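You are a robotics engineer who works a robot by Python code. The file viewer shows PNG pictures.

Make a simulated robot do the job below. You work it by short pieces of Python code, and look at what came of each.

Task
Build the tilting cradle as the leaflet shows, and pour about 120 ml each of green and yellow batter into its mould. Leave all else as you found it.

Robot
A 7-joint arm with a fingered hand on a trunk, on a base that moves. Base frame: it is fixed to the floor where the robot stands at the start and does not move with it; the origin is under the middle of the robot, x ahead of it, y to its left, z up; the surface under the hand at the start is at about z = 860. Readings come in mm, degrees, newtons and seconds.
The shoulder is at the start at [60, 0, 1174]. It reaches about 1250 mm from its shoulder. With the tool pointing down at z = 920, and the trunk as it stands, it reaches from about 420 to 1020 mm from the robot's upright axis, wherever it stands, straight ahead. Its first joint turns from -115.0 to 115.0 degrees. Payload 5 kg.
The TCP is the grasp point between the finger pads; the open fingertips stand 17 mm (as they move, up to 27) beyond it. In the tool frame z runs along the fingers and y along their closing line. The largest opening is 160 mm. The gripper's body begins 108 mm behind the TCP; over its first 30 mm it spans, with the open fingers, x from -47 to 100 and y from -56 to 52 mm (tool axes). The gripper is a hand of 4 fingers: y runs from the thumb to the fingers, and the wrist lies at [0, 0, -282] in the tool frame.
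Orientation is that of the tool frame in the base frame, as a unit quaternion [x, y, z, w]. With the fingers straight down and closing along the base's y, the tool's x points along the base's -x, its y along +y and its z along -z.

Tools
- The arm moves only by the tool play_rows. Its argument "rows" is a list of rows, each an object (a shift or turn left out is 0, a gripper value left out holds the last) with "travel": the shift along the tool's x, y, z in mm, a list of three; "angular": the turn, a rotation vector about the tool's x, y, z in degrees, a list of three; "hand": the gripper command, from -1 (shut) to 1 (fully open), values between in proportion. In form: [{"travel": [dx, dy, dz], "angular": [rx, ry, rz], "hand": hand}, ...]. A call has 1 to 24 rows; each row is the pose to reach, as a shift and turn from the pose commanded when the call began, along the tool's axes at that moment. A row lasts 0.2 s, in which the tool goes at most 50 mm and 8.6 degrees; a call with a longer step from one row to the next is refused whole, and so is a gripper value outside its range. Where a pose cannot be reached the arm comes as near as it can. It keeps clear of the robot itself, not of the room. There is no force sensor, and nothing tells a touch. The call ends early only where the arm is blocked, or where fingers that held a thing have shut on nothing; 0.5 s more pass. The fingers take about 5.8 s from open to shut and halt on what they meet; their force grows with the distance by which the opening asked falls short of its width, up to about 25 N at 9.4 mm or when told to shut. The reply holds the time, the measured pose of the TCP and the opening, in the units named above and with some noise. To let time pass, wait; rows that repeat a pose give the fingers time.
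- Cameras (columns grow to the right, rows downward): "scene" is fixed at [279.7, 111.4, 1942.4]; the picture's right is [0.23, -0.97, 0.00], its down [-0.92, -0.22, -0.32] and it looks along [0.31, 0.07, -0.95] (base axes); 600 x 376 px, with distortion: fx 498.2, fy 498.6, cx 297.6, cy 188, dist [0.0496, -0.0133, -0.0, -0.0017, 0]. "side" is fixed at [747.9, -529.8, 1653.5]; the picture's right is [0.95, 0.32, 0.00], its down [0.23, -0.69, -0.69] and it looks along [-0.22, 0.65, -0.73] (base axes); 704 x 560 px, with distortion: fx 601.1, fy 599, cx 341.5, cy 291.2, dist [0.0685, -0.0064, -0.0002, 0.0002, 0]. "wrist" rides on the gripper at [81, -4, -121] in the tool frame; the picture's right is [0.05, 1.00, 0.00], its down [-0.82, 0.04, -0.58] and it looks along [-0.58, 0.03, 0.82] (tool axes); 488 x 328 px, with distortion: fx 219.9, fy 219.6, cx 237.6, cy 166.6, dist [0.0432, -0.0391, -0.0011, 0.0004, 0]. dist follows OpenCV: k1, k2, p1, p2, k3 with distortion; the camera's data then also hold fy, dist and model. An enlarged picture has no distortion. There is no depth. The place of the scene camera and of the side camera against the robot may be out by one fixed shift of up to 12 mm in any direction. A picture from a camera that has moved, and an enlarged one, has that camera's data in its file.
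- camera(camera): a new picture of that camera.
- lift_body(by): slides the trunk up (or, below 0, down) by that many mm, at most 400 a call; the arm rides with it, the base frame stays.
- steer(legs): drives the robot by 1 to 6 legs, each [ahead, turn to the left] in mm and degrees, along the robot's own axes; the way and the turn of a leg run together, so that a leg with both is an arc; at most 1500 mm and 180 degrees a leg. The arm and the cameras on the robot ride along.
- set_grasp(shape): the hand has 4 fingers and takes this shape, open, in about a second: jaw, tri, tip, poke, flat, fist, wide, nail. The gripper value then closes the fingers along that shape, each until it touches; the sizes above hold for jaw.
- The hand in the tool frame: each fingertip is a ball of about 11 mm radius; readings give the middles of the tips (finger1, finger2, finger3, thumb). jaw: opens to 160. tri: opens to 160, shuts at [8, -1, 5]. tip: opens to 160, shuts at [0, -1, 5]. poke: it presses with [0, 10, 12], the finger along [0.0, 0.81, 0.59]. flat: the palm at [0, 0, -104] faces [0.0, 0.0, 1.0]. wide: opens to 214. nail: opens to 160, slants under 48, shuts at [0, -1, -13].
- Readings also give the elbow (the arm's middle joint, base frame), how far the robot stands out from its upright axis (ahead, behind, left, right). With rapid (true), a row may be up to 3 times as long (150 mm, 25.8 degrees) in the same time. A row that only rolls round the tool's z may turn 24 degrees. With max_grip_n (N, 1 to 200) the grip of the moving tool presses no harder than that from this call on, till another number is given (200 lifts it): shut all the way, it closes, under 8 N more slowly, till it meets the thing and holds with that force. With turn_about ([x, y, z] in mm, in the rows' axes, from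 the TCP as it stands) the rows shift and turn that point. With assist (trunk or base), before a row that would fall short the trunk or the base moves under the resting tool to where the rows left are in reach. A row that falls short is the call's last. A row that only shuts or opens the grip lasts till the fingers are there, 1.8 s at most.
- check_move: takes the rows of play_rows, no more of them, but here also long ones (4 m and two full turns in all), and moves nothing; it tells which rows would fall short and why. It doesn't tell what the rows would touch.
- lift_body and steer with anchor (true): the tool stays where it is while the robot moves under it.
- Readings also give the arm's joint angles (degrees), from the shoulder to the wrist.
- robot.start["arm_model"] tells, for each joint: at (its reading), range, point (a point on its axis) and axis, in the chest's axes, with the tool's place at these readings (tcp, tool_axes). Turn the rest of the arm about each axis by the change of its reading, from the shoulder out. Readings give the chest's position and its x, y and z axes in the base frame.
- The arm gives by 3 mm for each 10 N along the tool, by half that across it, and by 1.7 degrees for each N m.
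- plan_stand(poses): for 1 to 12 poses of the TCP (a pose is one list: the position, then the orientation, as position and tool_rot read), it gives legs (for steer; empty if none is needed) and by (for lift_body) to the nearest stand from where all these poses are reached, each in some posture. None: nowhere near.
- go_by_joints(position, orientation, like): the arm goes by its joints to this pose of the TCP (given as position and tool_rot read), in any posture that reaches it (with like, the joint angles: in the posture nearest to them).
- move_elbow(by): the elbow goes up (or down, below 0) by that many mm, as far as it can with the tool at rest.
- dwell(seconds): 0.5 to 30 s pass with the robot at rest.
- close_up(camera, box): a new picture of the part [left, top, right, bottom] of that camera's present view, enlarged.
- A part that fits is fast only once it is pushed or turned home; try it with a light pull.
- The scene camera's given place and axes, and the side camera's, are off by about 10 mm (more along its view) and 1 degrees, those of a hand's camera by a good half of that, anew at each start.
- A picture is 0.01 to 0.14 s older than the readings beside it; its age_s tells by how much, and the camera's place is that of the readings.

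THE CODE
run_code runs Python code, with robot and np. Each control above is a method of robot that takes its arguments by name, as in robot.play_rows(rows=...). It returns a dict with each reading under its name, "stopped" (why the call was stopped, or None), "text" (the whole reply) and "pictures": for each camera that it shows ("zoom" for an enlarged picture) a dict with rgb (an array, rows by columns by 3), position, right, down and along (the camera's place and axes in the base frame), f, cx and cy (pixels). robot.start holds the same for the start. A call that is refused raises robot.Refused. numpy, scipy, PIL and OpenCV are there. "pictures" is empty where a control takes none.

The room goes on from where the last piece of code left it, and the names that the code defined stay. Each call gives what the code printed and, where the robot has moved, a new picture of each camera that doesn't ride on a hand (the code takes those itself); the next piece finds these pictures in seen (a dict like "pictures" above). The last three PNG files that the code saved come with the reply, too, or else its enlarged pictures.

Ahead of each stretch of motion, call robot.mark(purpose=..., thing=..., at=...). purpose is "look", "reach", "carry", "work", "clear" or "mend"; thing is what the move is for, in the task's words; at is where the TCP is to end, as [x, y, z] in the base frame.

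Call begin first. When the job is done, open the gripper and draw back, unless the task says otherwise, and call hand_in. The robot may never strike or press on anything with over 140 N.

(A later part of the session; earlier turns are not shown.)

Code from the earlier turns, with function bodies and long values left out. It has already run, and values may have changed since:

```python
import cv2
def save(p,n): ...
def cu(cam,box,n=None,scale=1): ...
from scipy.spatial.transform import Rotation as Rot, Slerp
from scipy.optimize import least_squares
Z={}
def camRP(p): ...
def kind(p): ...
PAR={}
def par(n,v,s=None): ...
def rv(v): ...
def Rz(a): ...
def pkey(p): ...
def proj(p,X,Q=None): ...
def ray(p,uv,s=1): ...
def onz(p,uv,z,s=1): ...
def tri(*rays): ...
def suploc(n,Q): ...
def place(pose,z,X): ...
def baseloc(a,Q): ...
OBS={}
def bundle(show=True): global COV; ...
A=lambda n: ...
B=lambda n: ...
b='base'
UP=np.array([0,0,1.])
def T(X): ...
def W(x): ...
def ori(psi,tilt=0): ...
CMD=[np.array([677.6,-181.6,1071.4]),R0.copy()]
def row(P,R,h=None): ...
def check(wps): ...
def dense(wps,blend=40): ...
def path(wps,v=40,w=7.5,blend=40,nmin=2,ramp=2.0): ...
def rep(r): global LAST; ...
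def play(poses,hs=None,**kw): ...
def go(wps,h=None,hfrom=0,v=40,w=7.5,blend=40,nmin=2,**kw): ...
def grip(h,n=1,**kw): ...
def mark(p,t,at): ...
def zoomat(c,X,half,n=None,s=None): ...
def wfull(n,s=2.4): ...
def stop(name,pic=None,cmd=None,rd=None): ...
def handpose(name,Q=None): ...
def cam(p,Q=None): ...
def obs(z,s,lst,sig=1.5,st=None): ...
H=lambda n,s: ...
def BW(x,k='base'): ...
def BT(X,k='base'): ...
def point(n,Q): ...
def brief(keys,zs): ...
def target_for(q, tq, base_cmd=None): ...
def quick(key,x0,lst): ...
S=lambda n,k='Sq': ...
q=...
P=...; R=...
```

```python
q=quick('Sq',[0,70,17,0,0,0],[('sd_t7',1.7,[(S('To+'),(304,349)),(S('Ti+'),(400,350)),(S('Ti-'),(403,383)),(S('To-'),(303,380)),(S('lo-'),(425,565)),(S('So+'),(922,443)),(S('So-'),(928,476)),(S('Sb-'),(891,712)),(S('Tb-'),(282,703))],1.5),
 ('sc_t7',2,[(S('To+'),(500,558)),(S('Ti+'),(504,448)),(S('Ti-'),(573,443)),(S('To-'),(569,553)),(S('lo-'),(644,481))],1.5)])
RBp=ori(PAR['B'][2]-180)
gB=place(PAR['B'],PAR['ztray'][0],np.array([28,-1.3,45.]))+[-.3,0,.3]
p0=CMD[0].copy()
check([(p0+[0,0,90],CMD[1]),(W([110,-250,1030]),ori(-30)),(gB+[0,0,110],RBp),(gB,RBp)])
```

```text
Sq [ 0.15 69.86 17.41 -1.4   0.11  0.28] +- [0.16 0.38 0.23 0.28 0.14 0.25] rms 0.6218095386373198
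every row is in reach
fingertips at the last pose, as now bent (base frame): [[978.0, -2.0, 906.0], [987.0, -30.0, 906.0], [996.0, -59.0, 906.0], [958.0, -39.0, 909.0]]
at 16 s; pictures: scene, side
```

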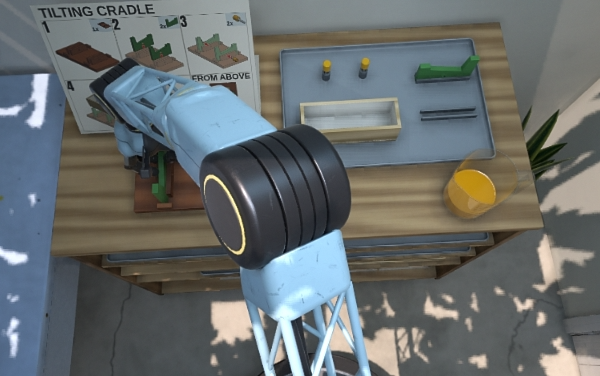

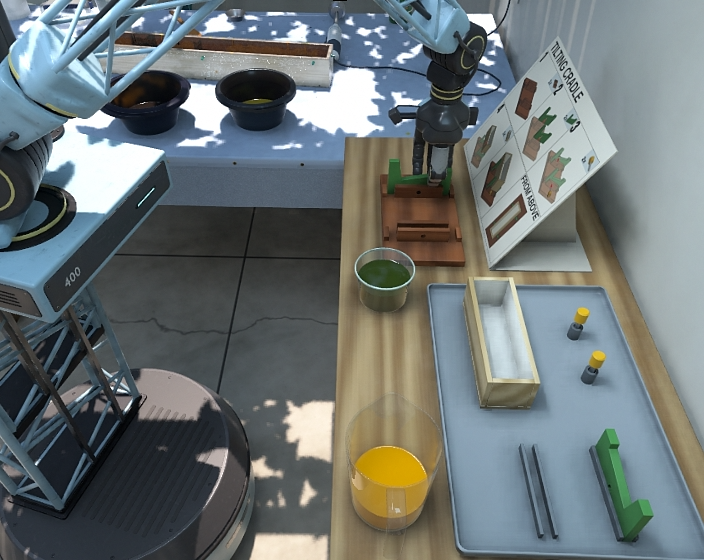

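```python
def path(wps,v=45,w=8,blend=40,nmin=2,acc=0.4,ramp=None):
    D=dense(wps,blend); R=Rot.from_quat(D[:,3:])
    vs=[]; vv=[x[2] if len(x)>2 else v for x in wps]
    for i in range(len(wps)):
        vs+=[vv[i]]*60
        if i<len(wps)-1: vs+=list(np.linspace(vv[i],vv[i+1],40))
    vs=np.array(vs)[1:]; vm=max(vv)
    dl=np.linalg.norm(np.diff(D[:,:3],axis=0),axis=1); da=np.degrees((R[:-1].inv()*R[1:]).magnitude())
    ds=np.maximum(dl/vm,da/w)+1e-9
    lim=np.minimum(1,ds/(dl/vs+1e-12)); lim=np.r_[0,np.minimum(lim[1:],lim[:-1]),0]
    for i in range(1,len(lim)): lim[i]=min(lim[i],np.sqrt(lim[i-1]**2+2*acc*ds[i-1]))
    for i in range(len(lim)-2,-1,-1): lim[i]=min(lim[i],np.sqrt(lim[i+1]**2+2*acc*ds[i]))
    t=np.r_[0,np.cumsum(2*ds/(lim[1:]+lim[:-1]))]; N=max(nmin,int(np.ceil(t[-1])))
    tt=np.linspace(0,t[-1],N+1)[1:]; X=np.stack([np.interp(tt,t,D[:,k]) for k in range(7)],1)
    return [(x[:3],Rot.from_quat(x[3:]).as_matrix()) for x in X]
mark('clear','green support',p0+[0,0,90])
grip(38)
mark('reach','second green support',gB)
go([(p0+[0,0,110],CMD[1],35),(W([90,-250,1035]),ori(-28)),(gB+[0,0,125],RBp),(gB,RBp,28)],v=48,w=8,blend=45,h=38)
stop('s8')
Z['w8']=cu('wrist',[100,0,420,230],'a.png',2.4)
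Z['sd_t8']=zoomat('side',BW([0,70,70]),60,'b.png')
```

```text
t 17.1 stop None T [ 26.64  66.87 924.4 ] err(base) [1.03 0.61 0.6 ] [-0.1   0.03  0.03] w 39.2 
  j [-24.2, 48.2, 26.9, 89.2, -22.4, 47.0, -48.4] tips [[29.9, 29.1, 5.7], [-0.2, 29.0, 5.5], [-30.2, 29.2, 6.0], [-0.1, -32.3, 4.5]] trunk [-529.0, 461.0]
rows 23
t 22.0 stop None T [ 222.88 -563.83  912.3 ] err(base) [2.1  0.73 0.17] [0.23 0.12 0.02] w 39.5 
  j [4.3, 66.8, 5.6, 46.0, -5.4, 67.5, -17.1] tips [[29.9, 29.1, 5.7], [-0.2, 29.0, 5.5], [-30.2, 29.2, 6.0], [-0.1, -32.3, 4.5]] trunk [-529.0, 461.0]
stop s8 read-cmd [2.1  0.73 0.17] pic-cmd [ 1.18 -0.46 -0.2 ] [0.17 0.44 0.17]
at 22 s; pictures: scene, side, a.png, b.png
```

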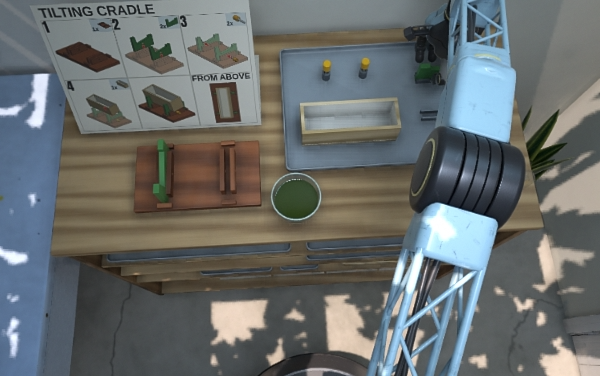

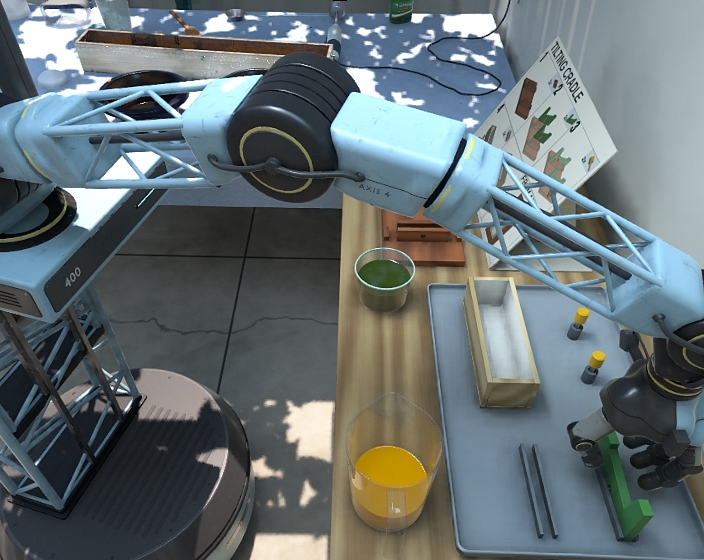

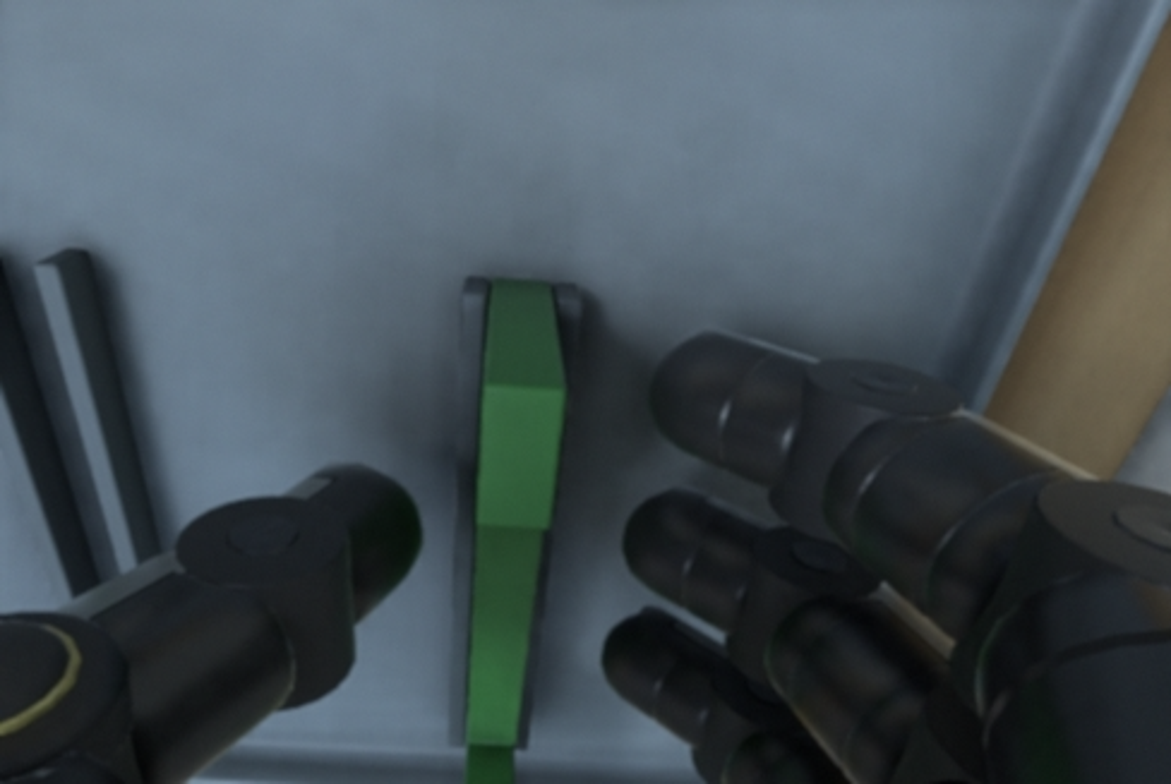

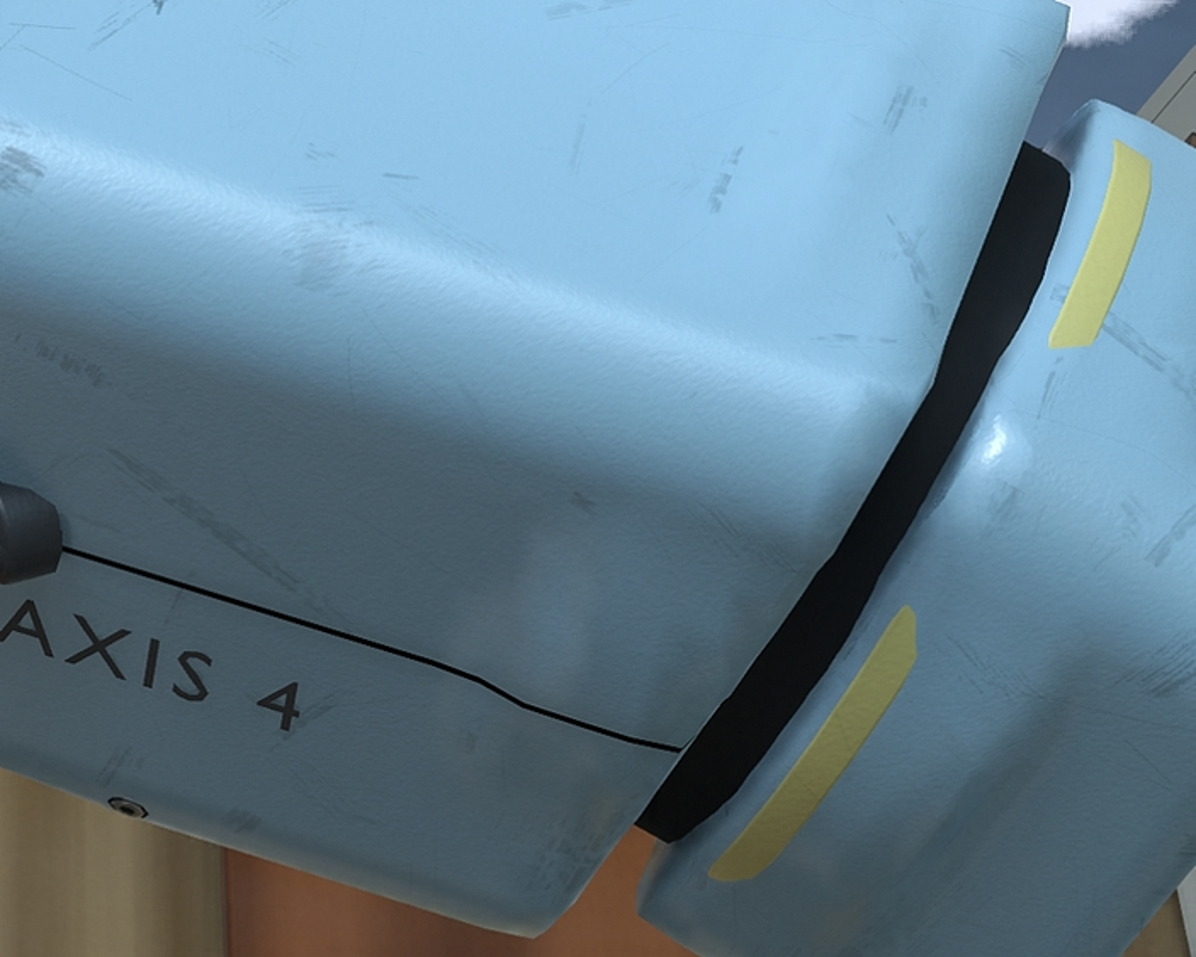

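```python
Z['sc_t8']=zoomat('scene',BW([0,70,50]),64)
obs('w8',2.4,[(B('So+'),(483,385)),(B('So-'),(567,390)),(B('Si-'),(550,529)),(B('Si+'),(477,524)),(B('Sb+'),(492,279)),(B('Sb-'),(552,282)),(B('lo+'),(468,744)),(B('lo-'),(515,746))],2.5,st='s8')
grip(0,2,max_grip_n=16)
Rt=ori(PAR['base'][2]-180)@rv([-3.3,0,0])
tgt=BW([0,-69.94,16.4])-Rt@np.array([-28,-3.3,45])
mark('carry','second green support',tgt)
p0=CMD[0].copy()
go([(p0+[0,0,22],RBp,14),(p0+[0,0,125],RBp,40),(W([70,-300,1035]),ori(-130)),(tgt+[0,0,100],Rt),(tgt+[0,0,35],Rt,25)],v=48,w=8,blend=50)
stop('s9')
Z['w9']=cu('wrist',[130,20,470,250],'a.png',2.4)
Z['sd_t9']=zoomat('side',BW([0,-20,60]),70,'b.png')
Z['sc_t9']=zoomat('scene',BW([-10,-70,70]),60,'c.png')
```

```text
t 24.1 stop None T [ 223.26 -563.94  912.3 ] err(base) [2.5  0.73 0.17] [ 0.25 -0.04  0.02] w 9.2 
  j [4.3, 66.8, 5.6, 46.2, -5.4, 67.4, -17.1] tips [[29.8, 12.1, 5.5], [0.1, 11.8, 6.0], [-29.7, 12.1, 5.7], [0.5, -18.3, 2.8]] trunk [-529.0, 461.0]
rows 19
t 28.5 stop None T [ 25.29 -73.36 959.7 ] err(base) [-0.45  1.84 -0.93] [-0.13  0.48  0.33] w 9.2 
  j [-43.1, 39.5, -12.6, 96.1, 6.7, 46.5, 101.5] tips [[29.8, 12.1, 5.5], [0.1, 11.8, 6.0], [-29.7, 12.1, 5.7], [0.5, -18.3, 2.8]] trunk [-529.0, 461.0]
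stop s9 read-cmd [-0.45  1.84 -0.93] pic-cmd [-0.3   0.84 -0.53] [0.05 0.31 0.25]
at 28 s; pictures: scene, side, a.png, b.png, c.png
```

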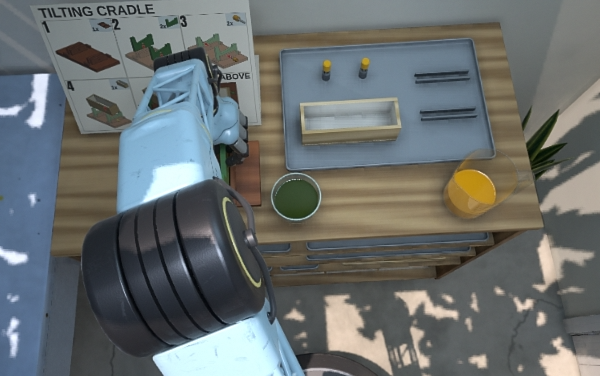

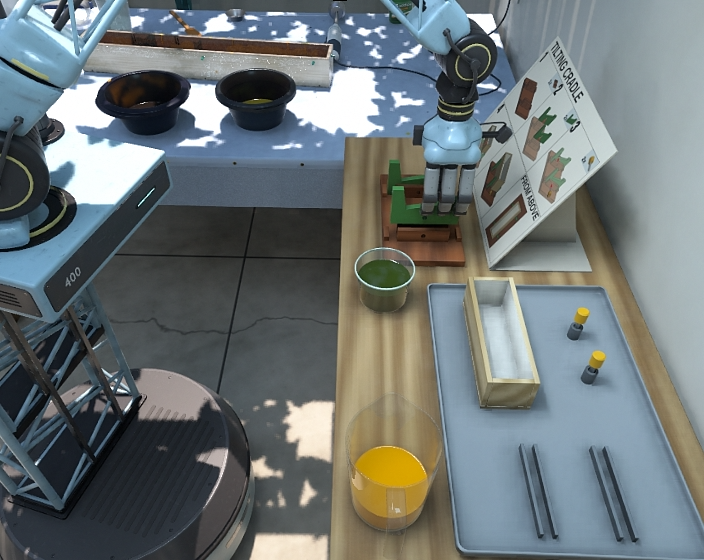

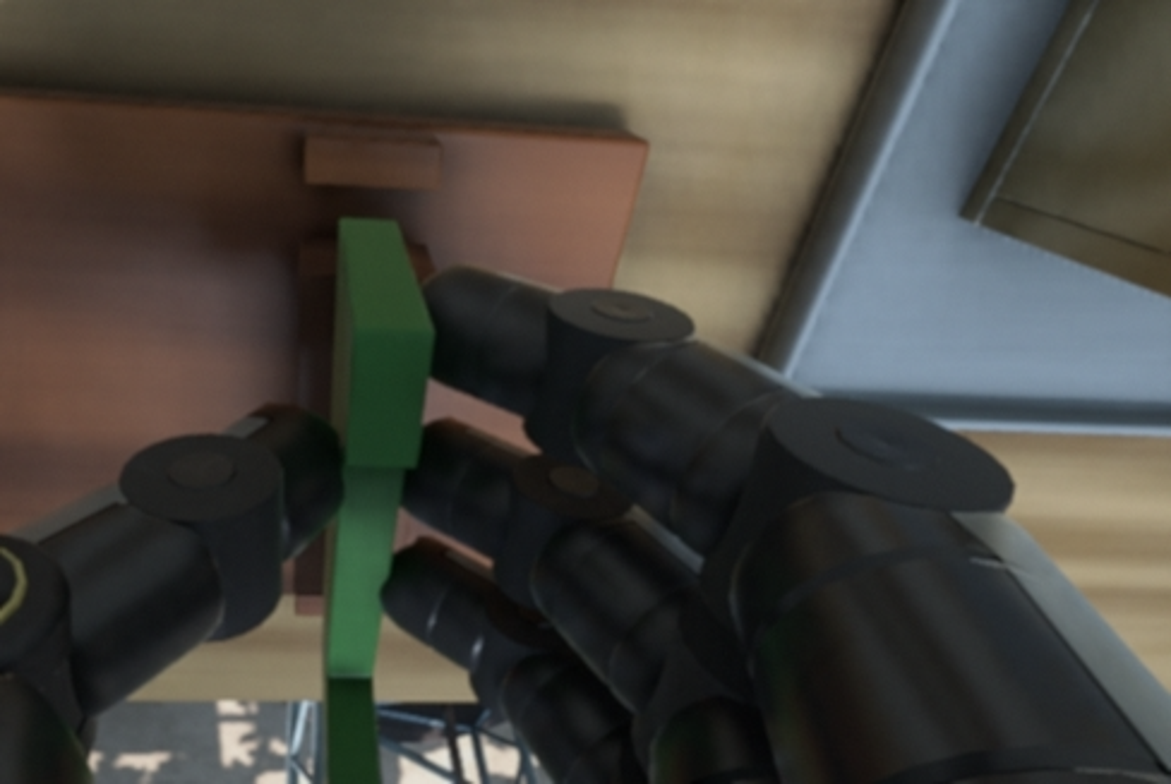

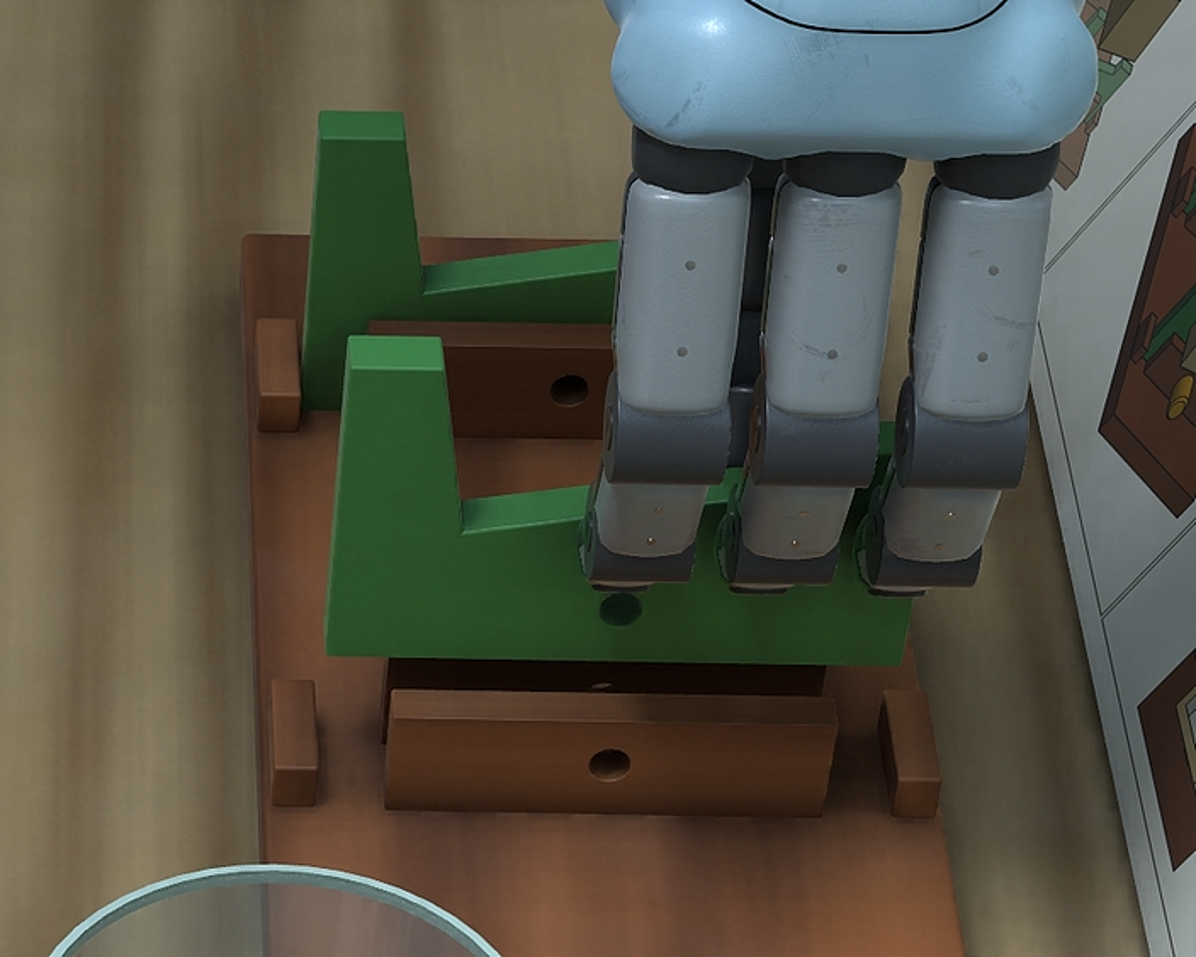

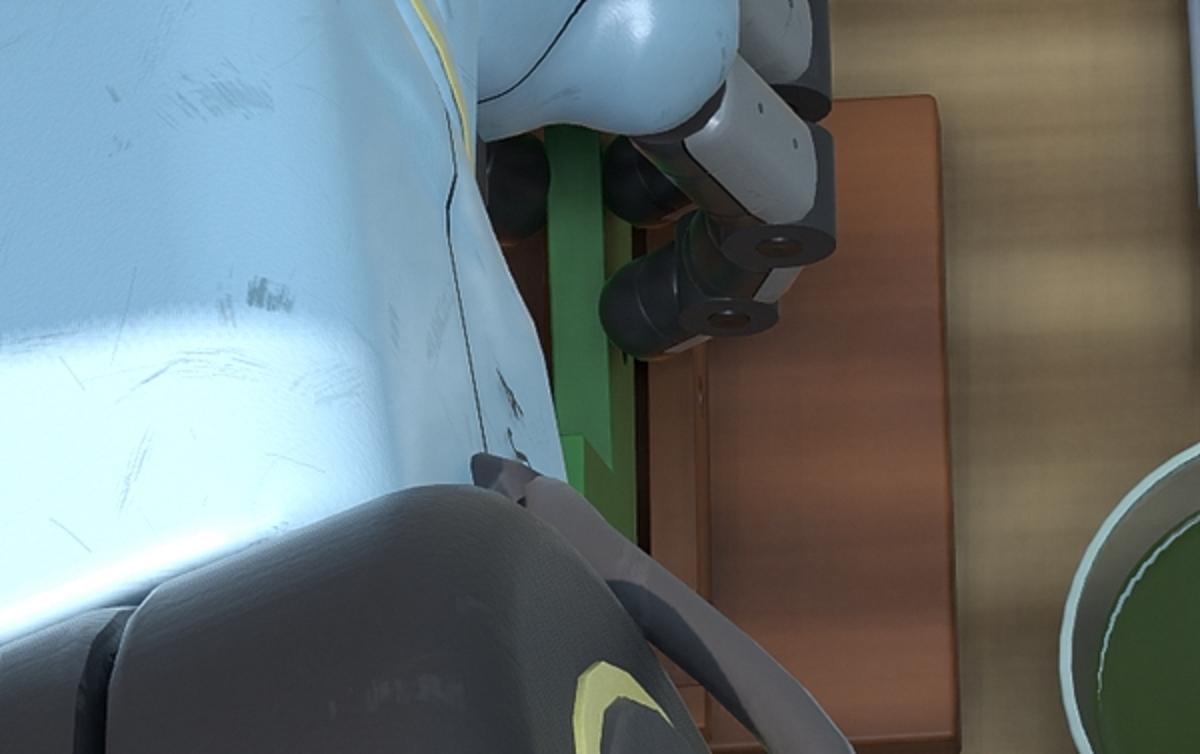

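```python
par('S9',[0,-70,52,0,0,0]); S=lambda n,k='S9':('S',k,n)
par('SA',[0,70,16.4,0,0,0],[1,.4,2,2,1,1])
obs('sd_t9',1.7,[(S('To+'),(349,335)),(S('Ti+'),(441,337)),(S('Ti-'),(444,370)),(S('To-'),(349,368)),(S('lo-'),(463,535)),(S('Sb-'),(903,666)),(S('Tb-'),(326,655)),(S('ho-'),(620,609)),
  (S('To+','SA'),(319,111)),(S('Ti+','SA'),(403,112)),(S('Ti-','SA'),(406,140)),(S('To-','SA'),(319,138)),(S('lo-','SA'),(424,295)),(S('Tb-','SA'),(301,410)),
  ((b,'k',-1,-1,0,-1,1),(392,689)),((b,'k',-1,-1,1,-1,1),(393,717)),((b,'k',-1,-1,0,1,1),(833,697)),((b,'k',-1,-1,1,1,1),(838,725)),((b,'k',-1,-1,1,1,0),(822,817)),((b,'k',-1,-1,1,-1,0),(386,809)),((b,'h',-1,-1,1),(609,765))])
obs('sc_t9',2,[(S('Ti-'),(583,435)),(S('lo-'),(612,472)),((b,'c',1,-1,1),(935,95))])
obs('w9',2.4,[(S('Sb+'),(339,218)),(S('Sb-'),(397,221)),(S('So+'),(353,329)),(S('So-'),(434,333)),(S('Si+'),(345,464)),(S('Si-'),(415,468)),(S('lo+'),(328,675)),(S('lo-'),(372,677)),
  ((b,'s',-1,1,1,1,1),(305,138)),((b,'s',-1,1,0,1,1),(305,183)),((b,'s',-1,1,1,-1,1),(441,146)),((b,'s',-1,1,0,-1,1),(436,191)),((b,'c',1,-1,1),(648,142)),((b,'s',-1,-1,1,1,1),(295,613)),(('M',1,1,0),(960,215))],2.5,st='s9')
brief(['S9','SA','base','bd','ztab','ztray','e_s9','e_s8','wrist','M'],['sd_t9','sc_t9','w9','w8'])
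```

```text
sd_t9 rms 0.54 []
sc_t9 rms 0.70 []
w9 rms 27.11 [(('base', 'c', 1, -1, 1), [-0.3, 2.2]), (('M', 1, 1, 0), [63.3, -134.3])]
w8 rms 0.48 []
S9 [ -0.28 -68.47  51.56   0.03   0.12   0.21] +- [0.18 0.34 0.46 0.28 0.15 0.19]
SA [ 0.2  69.95 15.41 -0.47  0.09 -0.14] +- [0.35 0.4  0.82 0.59 0.28 0.75]
base [598.81 437.36  16.79] +- [0.48 0.5  0.06]
bd [154.51 278.98  16.37  69.96   6.54   9.78  49.77  27.3   65.87   9.8   15.77  11.11] +- [0.3  0.44 0.4  0.09 0.09 0.12 0.07 0.15 0.1  0.13 0.07 0.16]
ztab [863.63] +- [0.84]
ztray [866.23] +- [0.73]
e_s9 [ 0.03 -0.38  0.9  -0.12 -0.1   0.11] +- [0.45 0.48 0.56 0.12 0.11 0.11]
e_s8 [ 0.87  0.32 -0.27  0.01  0.02 -0.02] +- [0.4  0.37 0.44 0.1  0.1  0.1 ]
wrist [-4.3  -0.5   5.19 -0.23  0.23 -0.83] +- [0.4  0.48 0.59 0.09 0.09 0.09]
M [795.47 132.65  17.11] +- [0.33 0.34 0.08]
at 28 s; pictures: none, as the robot has not moved
```

```python
OBS['w9'][-1]=(('M',-1,1,0),)+OBS['w9'][-1][1:]
brief(['S9'],['w9'])
P,R=target_for(PAR['S9'],[0,-69.96,45.2,0,0,0])
go([(P,R)],v=5,w=2,nmin=3)
stop('s10')
Z['w10']=cu('wrist',[130,20,470,250],'a.png',2.4)
Z['sd_t10']=zoomat('side',BW([0,-20,60]),70,'b.png')
Z['sc_t10']=zoomat('scene',BW([-10,-70,70]),50,'c.png')
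```

```text
w9 rms 0.62 []
S9 [ -0.24 -68.42  51.6    0.11   0.17   0.07] +- [0.18 0.33 0.46 0.27 0.14 0.19]
rows 4
t 29.6 stop None T [ 25.2  -76.78 954.8 ] err(base) [-0.08 -0.06  0.49] [ 0.18 -0.24 -0.15] w 9.2 
  j [-43.2, 39.6, -12.8, 96.8, 6.8, 45.2, 101.8] tips [[29.8, 12.1, 5.5], [0.1, 11.8, 6.0], [-29.7, 12.1, 5.7], [0.5, -18.3, 2.8]] trunk [-529.0, 461.0]
stop s10 read-cmd [-0.08 -0.06  0.49] pic-cmd [-1.09 -0.99  0.59] [ 0.32 -0.07 -0.17]
at 30 s; pictures: scene, side, a.png, b.png, c.png
```

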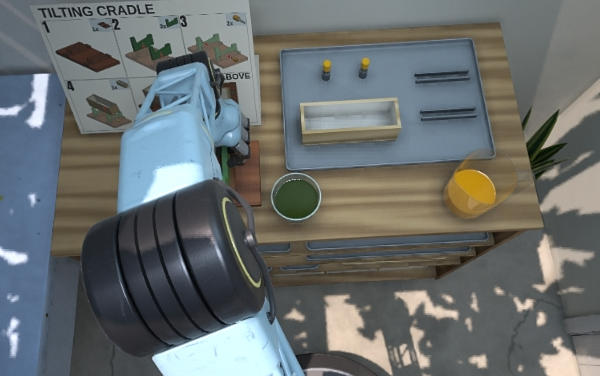

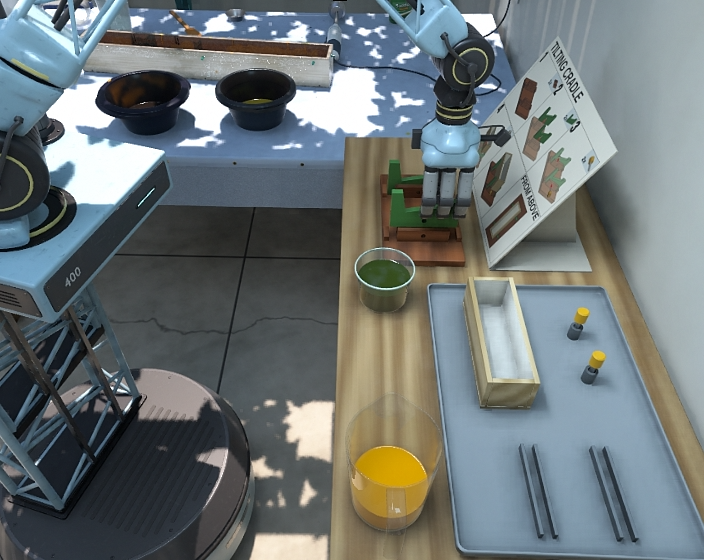

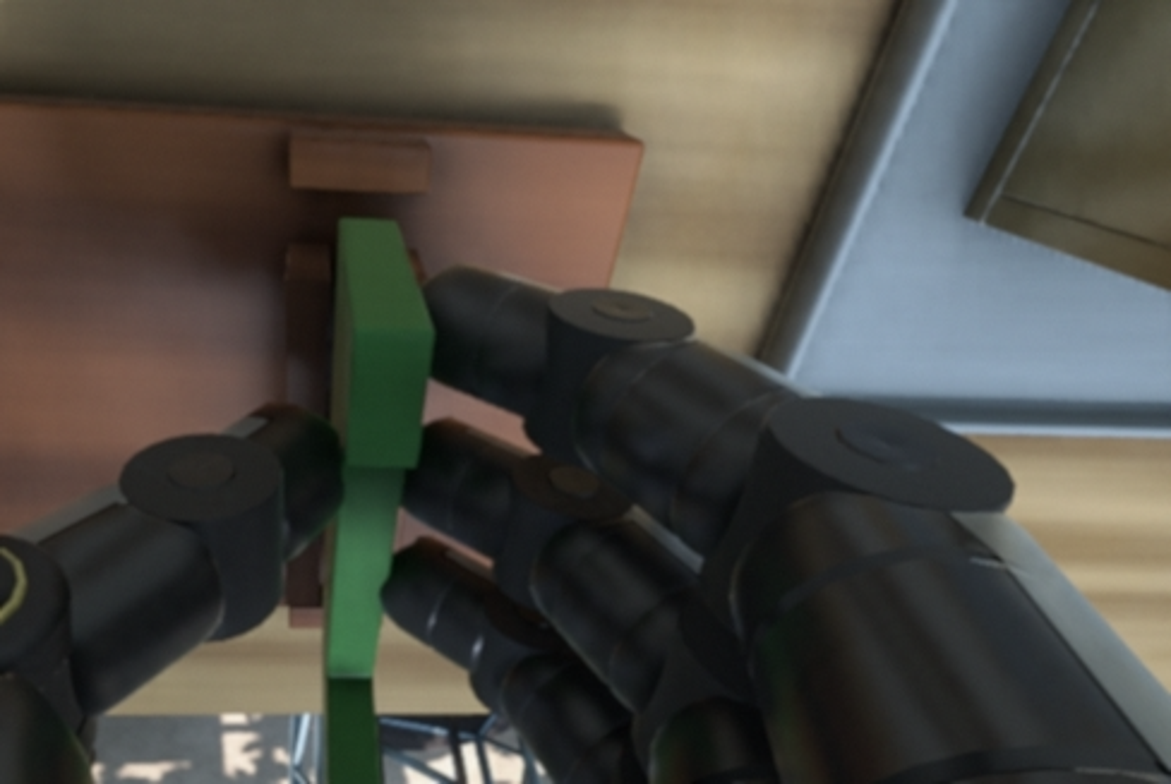

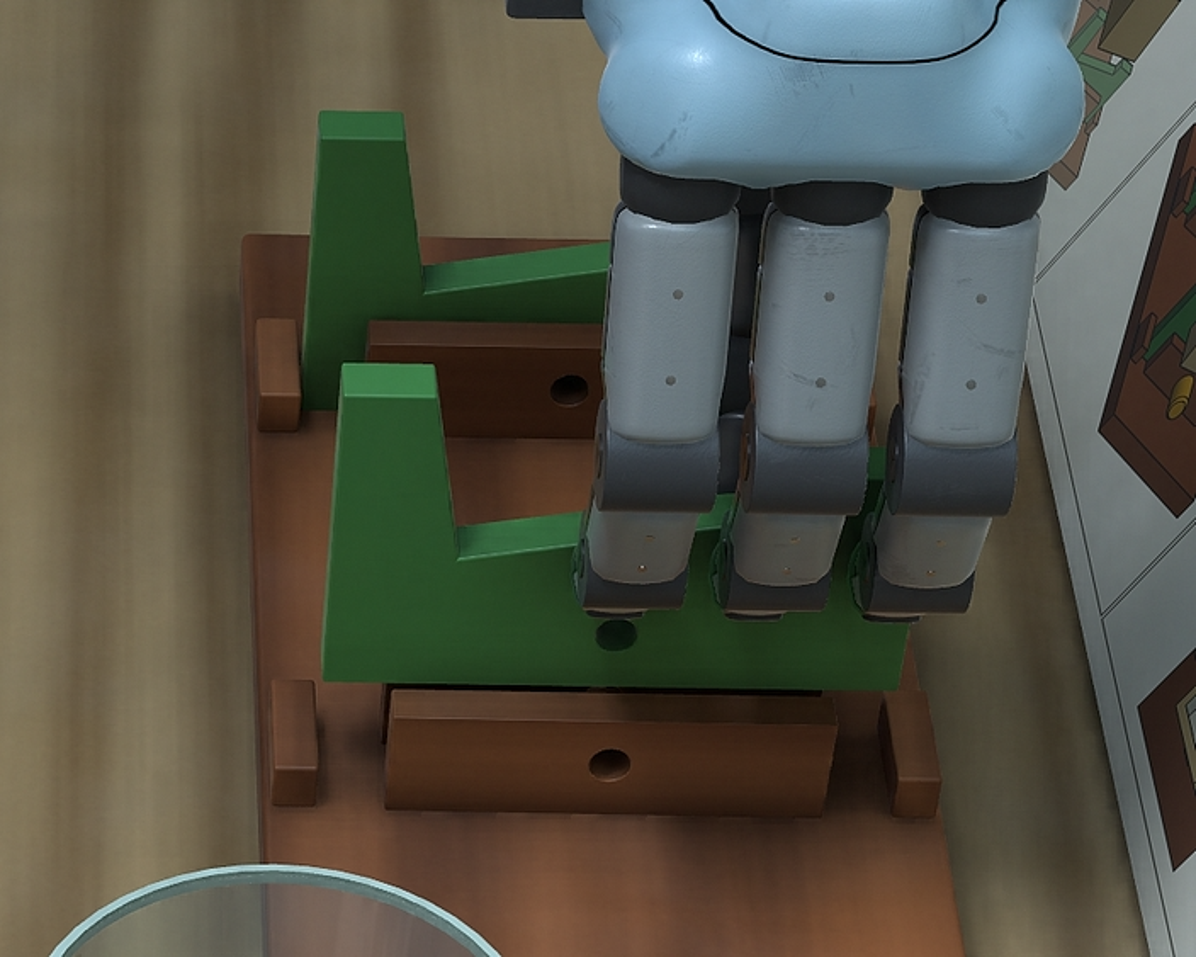

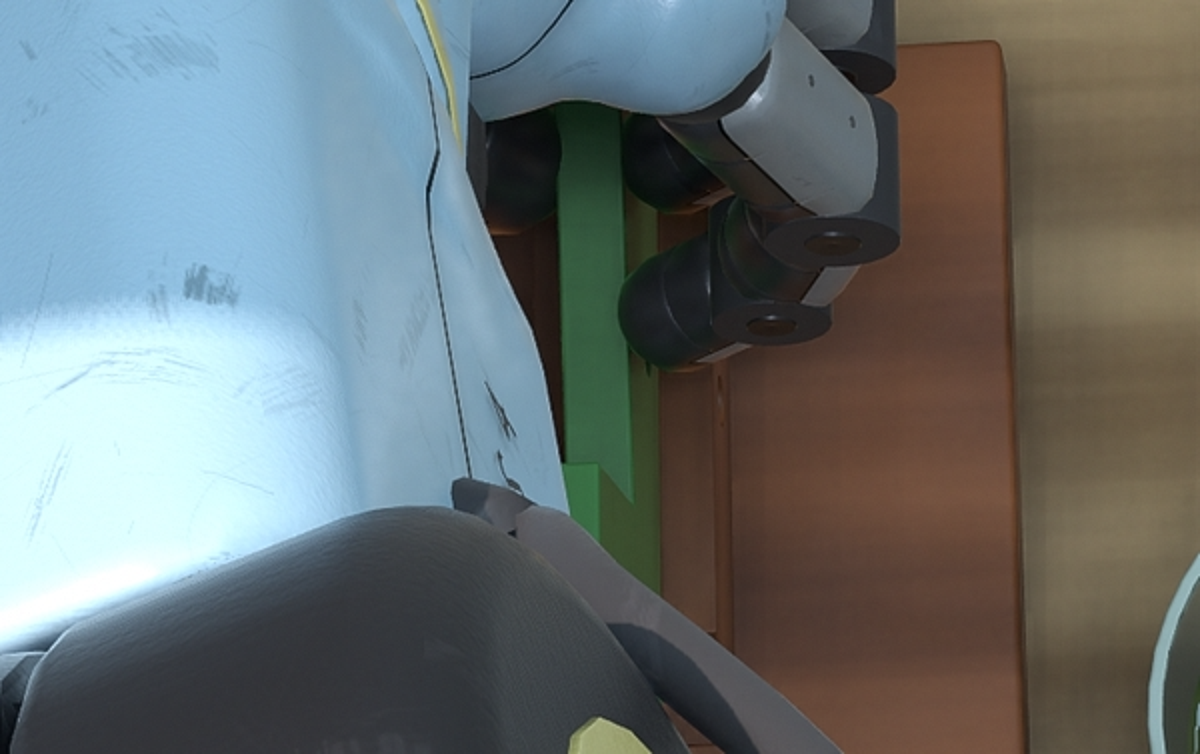

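```python
par('S10',[0,-70,46,0,0,0]); S=lambda n,k='S10':('S',k,n)
obs('sd_t10',1.7,[(S('To+'),(342,363)),(S('Ti+'),(434,364)),(S('Ti-'),(437,398)),(S('To-'),(342,396)),(S('lo-'),(457,561)),(S('Sb-'),(899,691)),(S('Tb-'),(322,681)),(S('ho-'),(616,635))])
obs('sc_t10',2,[(S('Ti-'),(597,463)),(S('lo-'),(633,504))])
obs('w10',2.4,[(S('Sb+'),(339,218)),(S('Sb-'),(397,221)),(S('So+'),(353,329)),(S('So-'),(434,333)),(S('Si+'),(345,464)),(S('Si-'),(415,468)),(S('lo+'),(328,675)),(S('lo-'),(372,677)),
  ((b,'s',-1,1,1,1,1),(290,141)),((b,'s',-1,1,0,1,1),(290,187)),((b,'s',-1,1,1,-1,1),(430,148)),((b,'s',-1,1,0,-1,1),(426,194)),((b,'c',1,-1,1),(643,143)),((b,'s',-1,-1,1,1,1),(288,626)),(('M',-1,1,0),(964,214))],2.5,st='s10')
brief(['S10','S9','e_s10'],['sd_t10','sc_t10','w10'])
```

```text
sd_t10 rms 0.49 []
sc_t10 rms 0.20 []
w10 rms 0.58 []
S10 [ -0.69 -71.06  46.29   0.01  -0.34  -0.38] +- [0.17 0.3  0.45 0.26 0.14 0.18]
S9 [ -0.24 -68.46  51.65   0.12   0.15   0.05] +- [0.18 0.32 0.45 0.27 0.14 0.19]
e_s10 [-0.28 -0.34 -0.   -0.01  0.04 -0.06] +- [0.37 0.38 0.4  0.09 0.09 0.09]
at 30 s; pictures: none, as the robot has not moved
```

```python
P,R=target_for(PAR['S10'],[-0.1,-70.0,44.0,0,-.1,-.1])
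go([(P,R)],v=5,w=2,nmin=2)
Z['w11']=cu('wrist',[130,20,470,250],'a.png',2.4)
Z['sc_t11']=zoomat('scene',BW([-10,-70,70]),50,'c.png')
```

```text
rows 3
t 30.4 stop None T [ 25.96 -75.65 952.8 ] err(base) [-0.08 -0.15  0.89] [0.03 0.22 0.13] w 9.1 
  j [-42.9, 40.0, -12.5, 96.3, 6.8, 45.8, 101.3] tips [[29.8, 12.1, 5.5], [0.1, 11.8, 6.0], [-29.7, 12.1, 5.7], [0.5, -18.3, 2.8]] trunk [-529.0, 461.0]
at 30 s; pictures: scene, side, a.png, c.png
```

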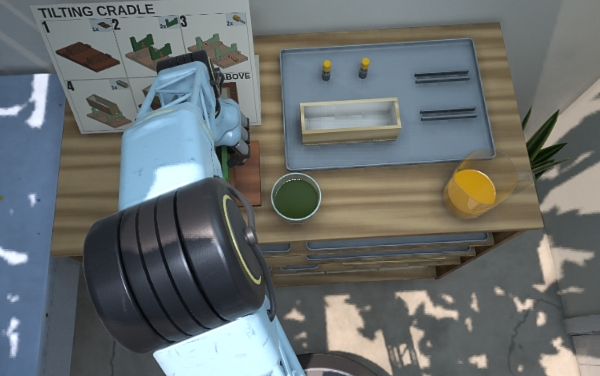

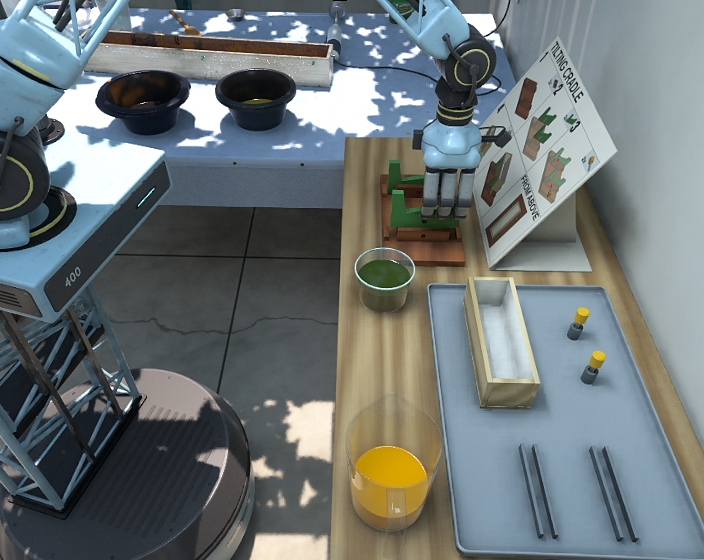

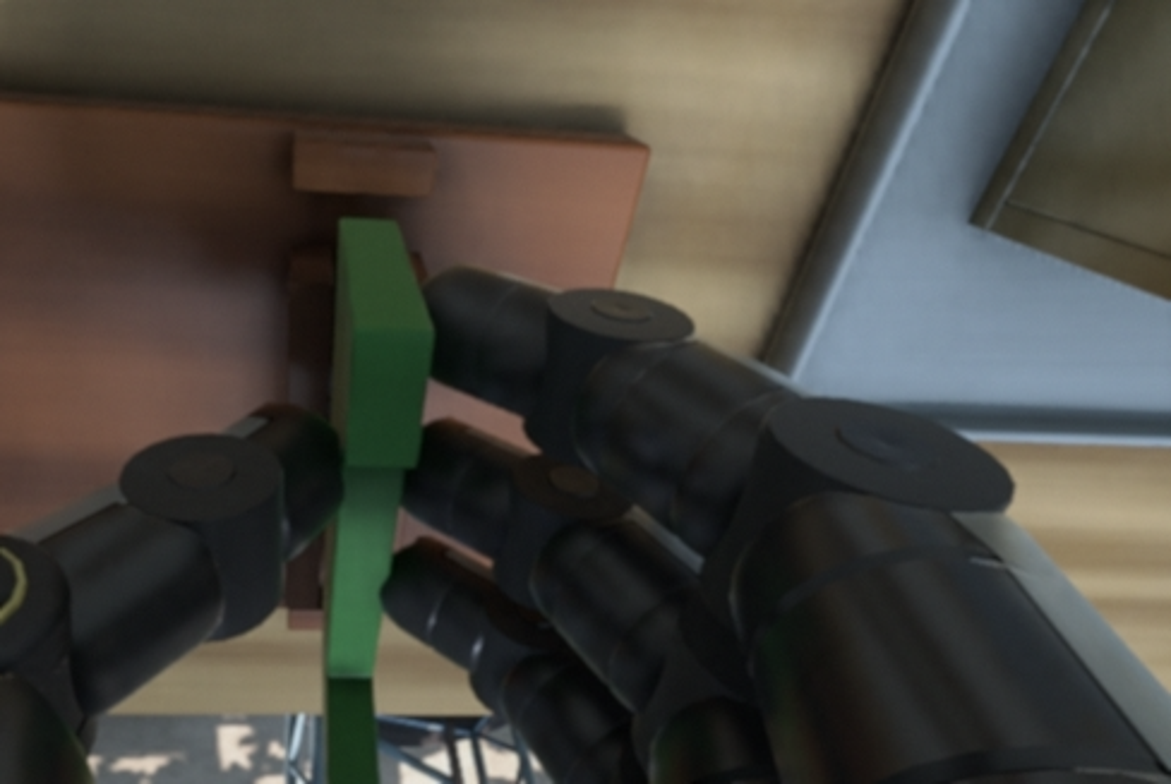

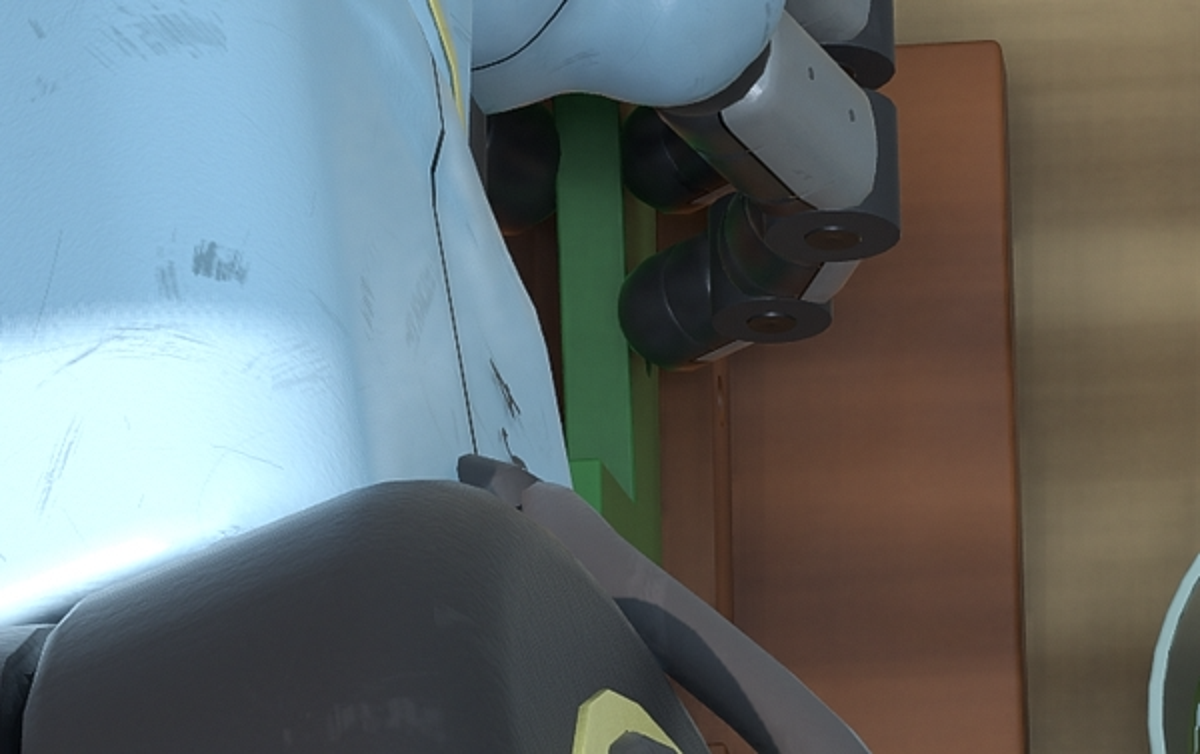

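```python
stop('s11')
Z['sd_t11']=zoomat('side',BW([0,-20,60]),70)
def track(z0,z1,pts,s,win=9):
    g=lambda z:cv2.cvtColor(np.array(Z[z]['rgb'],dtype=np.uint8),cv2.COLOR_RGB2LAB).astype(np.float32)
    a,c=g(z0),g(z1); out=[]
    for uv in pts:
        u=(np.array(uv,float)+.5)/s-.5
        up=lambda im,n:cv2.resize(np.dstack([cv2.getRectSubPix(im[:,:,k].copy(),(n,n),tuple(u)) for k in range(3)]),None,fx=5,fy=5,interpolation=cv2.INTER_CUBIC)
        m=cv2.matchTemplate(up(c,2*win+1+24),up(a,2*win+1),cv2.TM_CCOEFF_NORMED); _,mx,_,l=cv2.minMaxLoc(m)
        out.append(np.array(uv)+(np.array(l)/5-12)*s)
    return out
def retrack(z0,z1,s,ren,sig=1.5,st=None):
    l=OBS[z0]; pts=[(u+.5)*s-.5 for _,u,_ in l]; new=track(z0,z1,pts,s)
    print(z1,[(n-p).round(1).tolist() for n,p in zip(new,pts)])
    obs(z1,s,[(tuple(ren.get(x,x) for x in n),uv) for (n,_,_),uv in zip(l,new)],sig,st)
par('S11',[0,-70,44,0,0,0]); ren={'S10':'S11'}
retrack('sd_t10','sd_t11',1.7,ren); retrack('sc_t10','sc_t11',2,ren); retrack('w10','w11',2.4,ren,2.5,'s11')
brief(['S11','S10','e_s11'],['sd_t11','sc_t11','w11'])
```

```text
stop s11 read-cmd [-0.08 -0.15  0.89] pic-cmd [-1.42  0.36  1.12] [0.17 0.24 0.09]
sd_t11 [[3.7, 5.1], [4.1, 5.1], [3.7, 5.1], [3.7, 4.8], [2.4, 5.1], [1.0, 4.1], [0.7, 3.4], [1.4, 4.8]]
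sc_t11 [[1.6, -3.6], [1.2, -2.4]]
w11 [[0.0, 0.0], [0.0, 0.0], [0.0, -1.0], [0.0, 0.0], [0.0, 0.5], [0.0, -0.5], [0.0, 0.0], [0.0, 0.0], [3.8, 1.0], [3.4, 2.4], [5.3, 2.9], [3.4, 3.8], [5.8, 3.8], [-1.4, 1.9], [4.8, 8.2]]
sd_t11 rms 0.66 []
sc_t11 rms 0.46 []
w11 rms 0.55 []
S11 [ -0.33 -70.76  44.84   0.06   0.09   0.11] +- [0.18 0.3  0.44 0.26 0.14 0.18]
S10 [ -0.7  -71.13  46.38   0.01  -0.35  -0.41] +- [0.17 0.3  0.44 0.26 0.14 0.18]
e_s11 [-0.09 -1.07  0.14 -0.02  0.02 -0.04] +- [0.32 0.4  0.39 0.09 0.09 0.09]
at 30 s; pictures: 116_zoom.png
```

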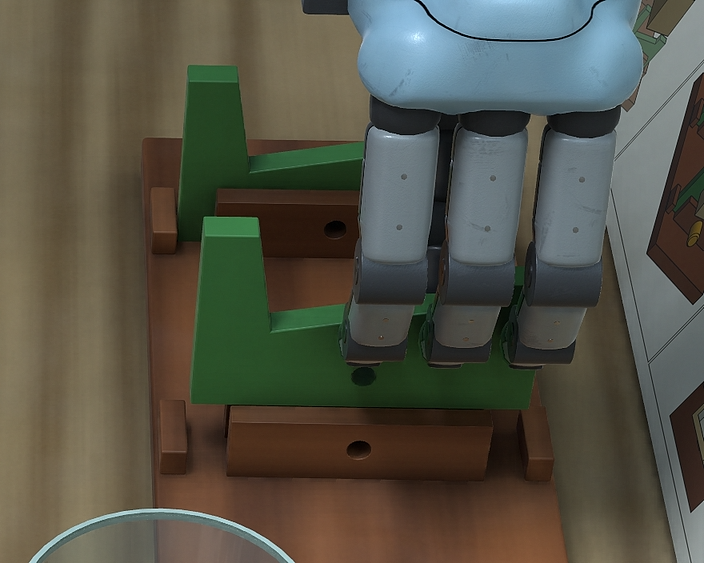

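```python
U,V=Rz(PAR['base'][2])[:,0],Rz(PAR['base'][2])[:,1]
p0,Rr=CMD[0].copy(),CMD[1].copy()
play([(p0+V*1.1,Rr),(p0+V*1.1-UP*.6,Rr),(p0+V*1.0-UP*2.5,Rr),(p0+V*.9-UP*6,Rr)])
stop('s12')
Z['w12']=cu('wrist',[130,20,470,250]); Z['sd_t12']=zoomat('side',BW([0,-20,60]),70,'b.png',1); Z['sc_t12']=zoomat('scene',BW([-10,-70,70]),50,'c.png',1)
par('S12',[0,-70,39,0,0,0]); ren={'S11':'S12'}
retrack('sd_t11','sd_t12',1.7,ren); retrack('sc_t11','sc_t12',2,ren); retrack('w11','w12',2.4,ren,2.5,'s12')
brief(['S12','e_s12'],['sd_t12','sc_t12','w12'])
```

```text
t 31.5 stop None T [ 26.95 -75.11 946.1 ] err(base) [ 0.98 -0.21  0.19] [-0.06  0.08 -0.  ] w 9.1 
  j [-43.0, 40.5, -12.5, 96.3, 6.9, 45.2, 101.4] tips [[29.8, 12.1, 5.5], [0.1, 11.8, 6.0], [-29.7, 12.1, 5.7], [0.5, -18.3, 2.8]] trunk [-529.0, 461.0]
stop s12 read-cmd [ 0.98 -0.21  0.19] pic-cmd [-0.66  0.22 -0.15] [0.21 0.2  0.08]
sd_t12 [[-2.0, 16.7], [-2.4, 16.7], [-2.0, 16.0], [-1.4, 15.3], [-2.0, 16.7], [1.7, 16.0], [0.7, 16.7], [-2.7, 18.0]]
sc_t12 [[-8.8, 12.4], [-4.4, 12.4]]
w12 [[4.3, 2.4], [4.3, 1.9], [2.4, 0.0], [-1.4, -1.4], [-1.0, -0.5], [-1.0, 0.0], [0.0, 0.5], [-0.5, 0.5], [5.8, 6.7], [5.8, 8.6], [9.1, 6.2], [9.1, 7.7], [15.4, 6.2], [-7.2, 9.1], [21.6, 6.7]]
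sd_t12 rms 1.14 [(('S', 'S12', 'Sb-'), [-3.8, 1.1])]
sc_t12 rms 0.27 []
w12 rms 1.21 [(('base', 's', -1, -1, 1, 1, 1), [4.9, 3.2])]
S12 [ -0.02 -69.94  39.02  -0.81  -0.08  -0.22] +- [0.2  0.3  0.45 0.27 0.15 0.18]
e_s12 [-0.57 -0.4   0.48 -0.    0.   -0.02] +- [0.31 0.34 0.42 0.09 0.09 0.09]
at 32 s; pictures: scene, side, b.png, c.png
```

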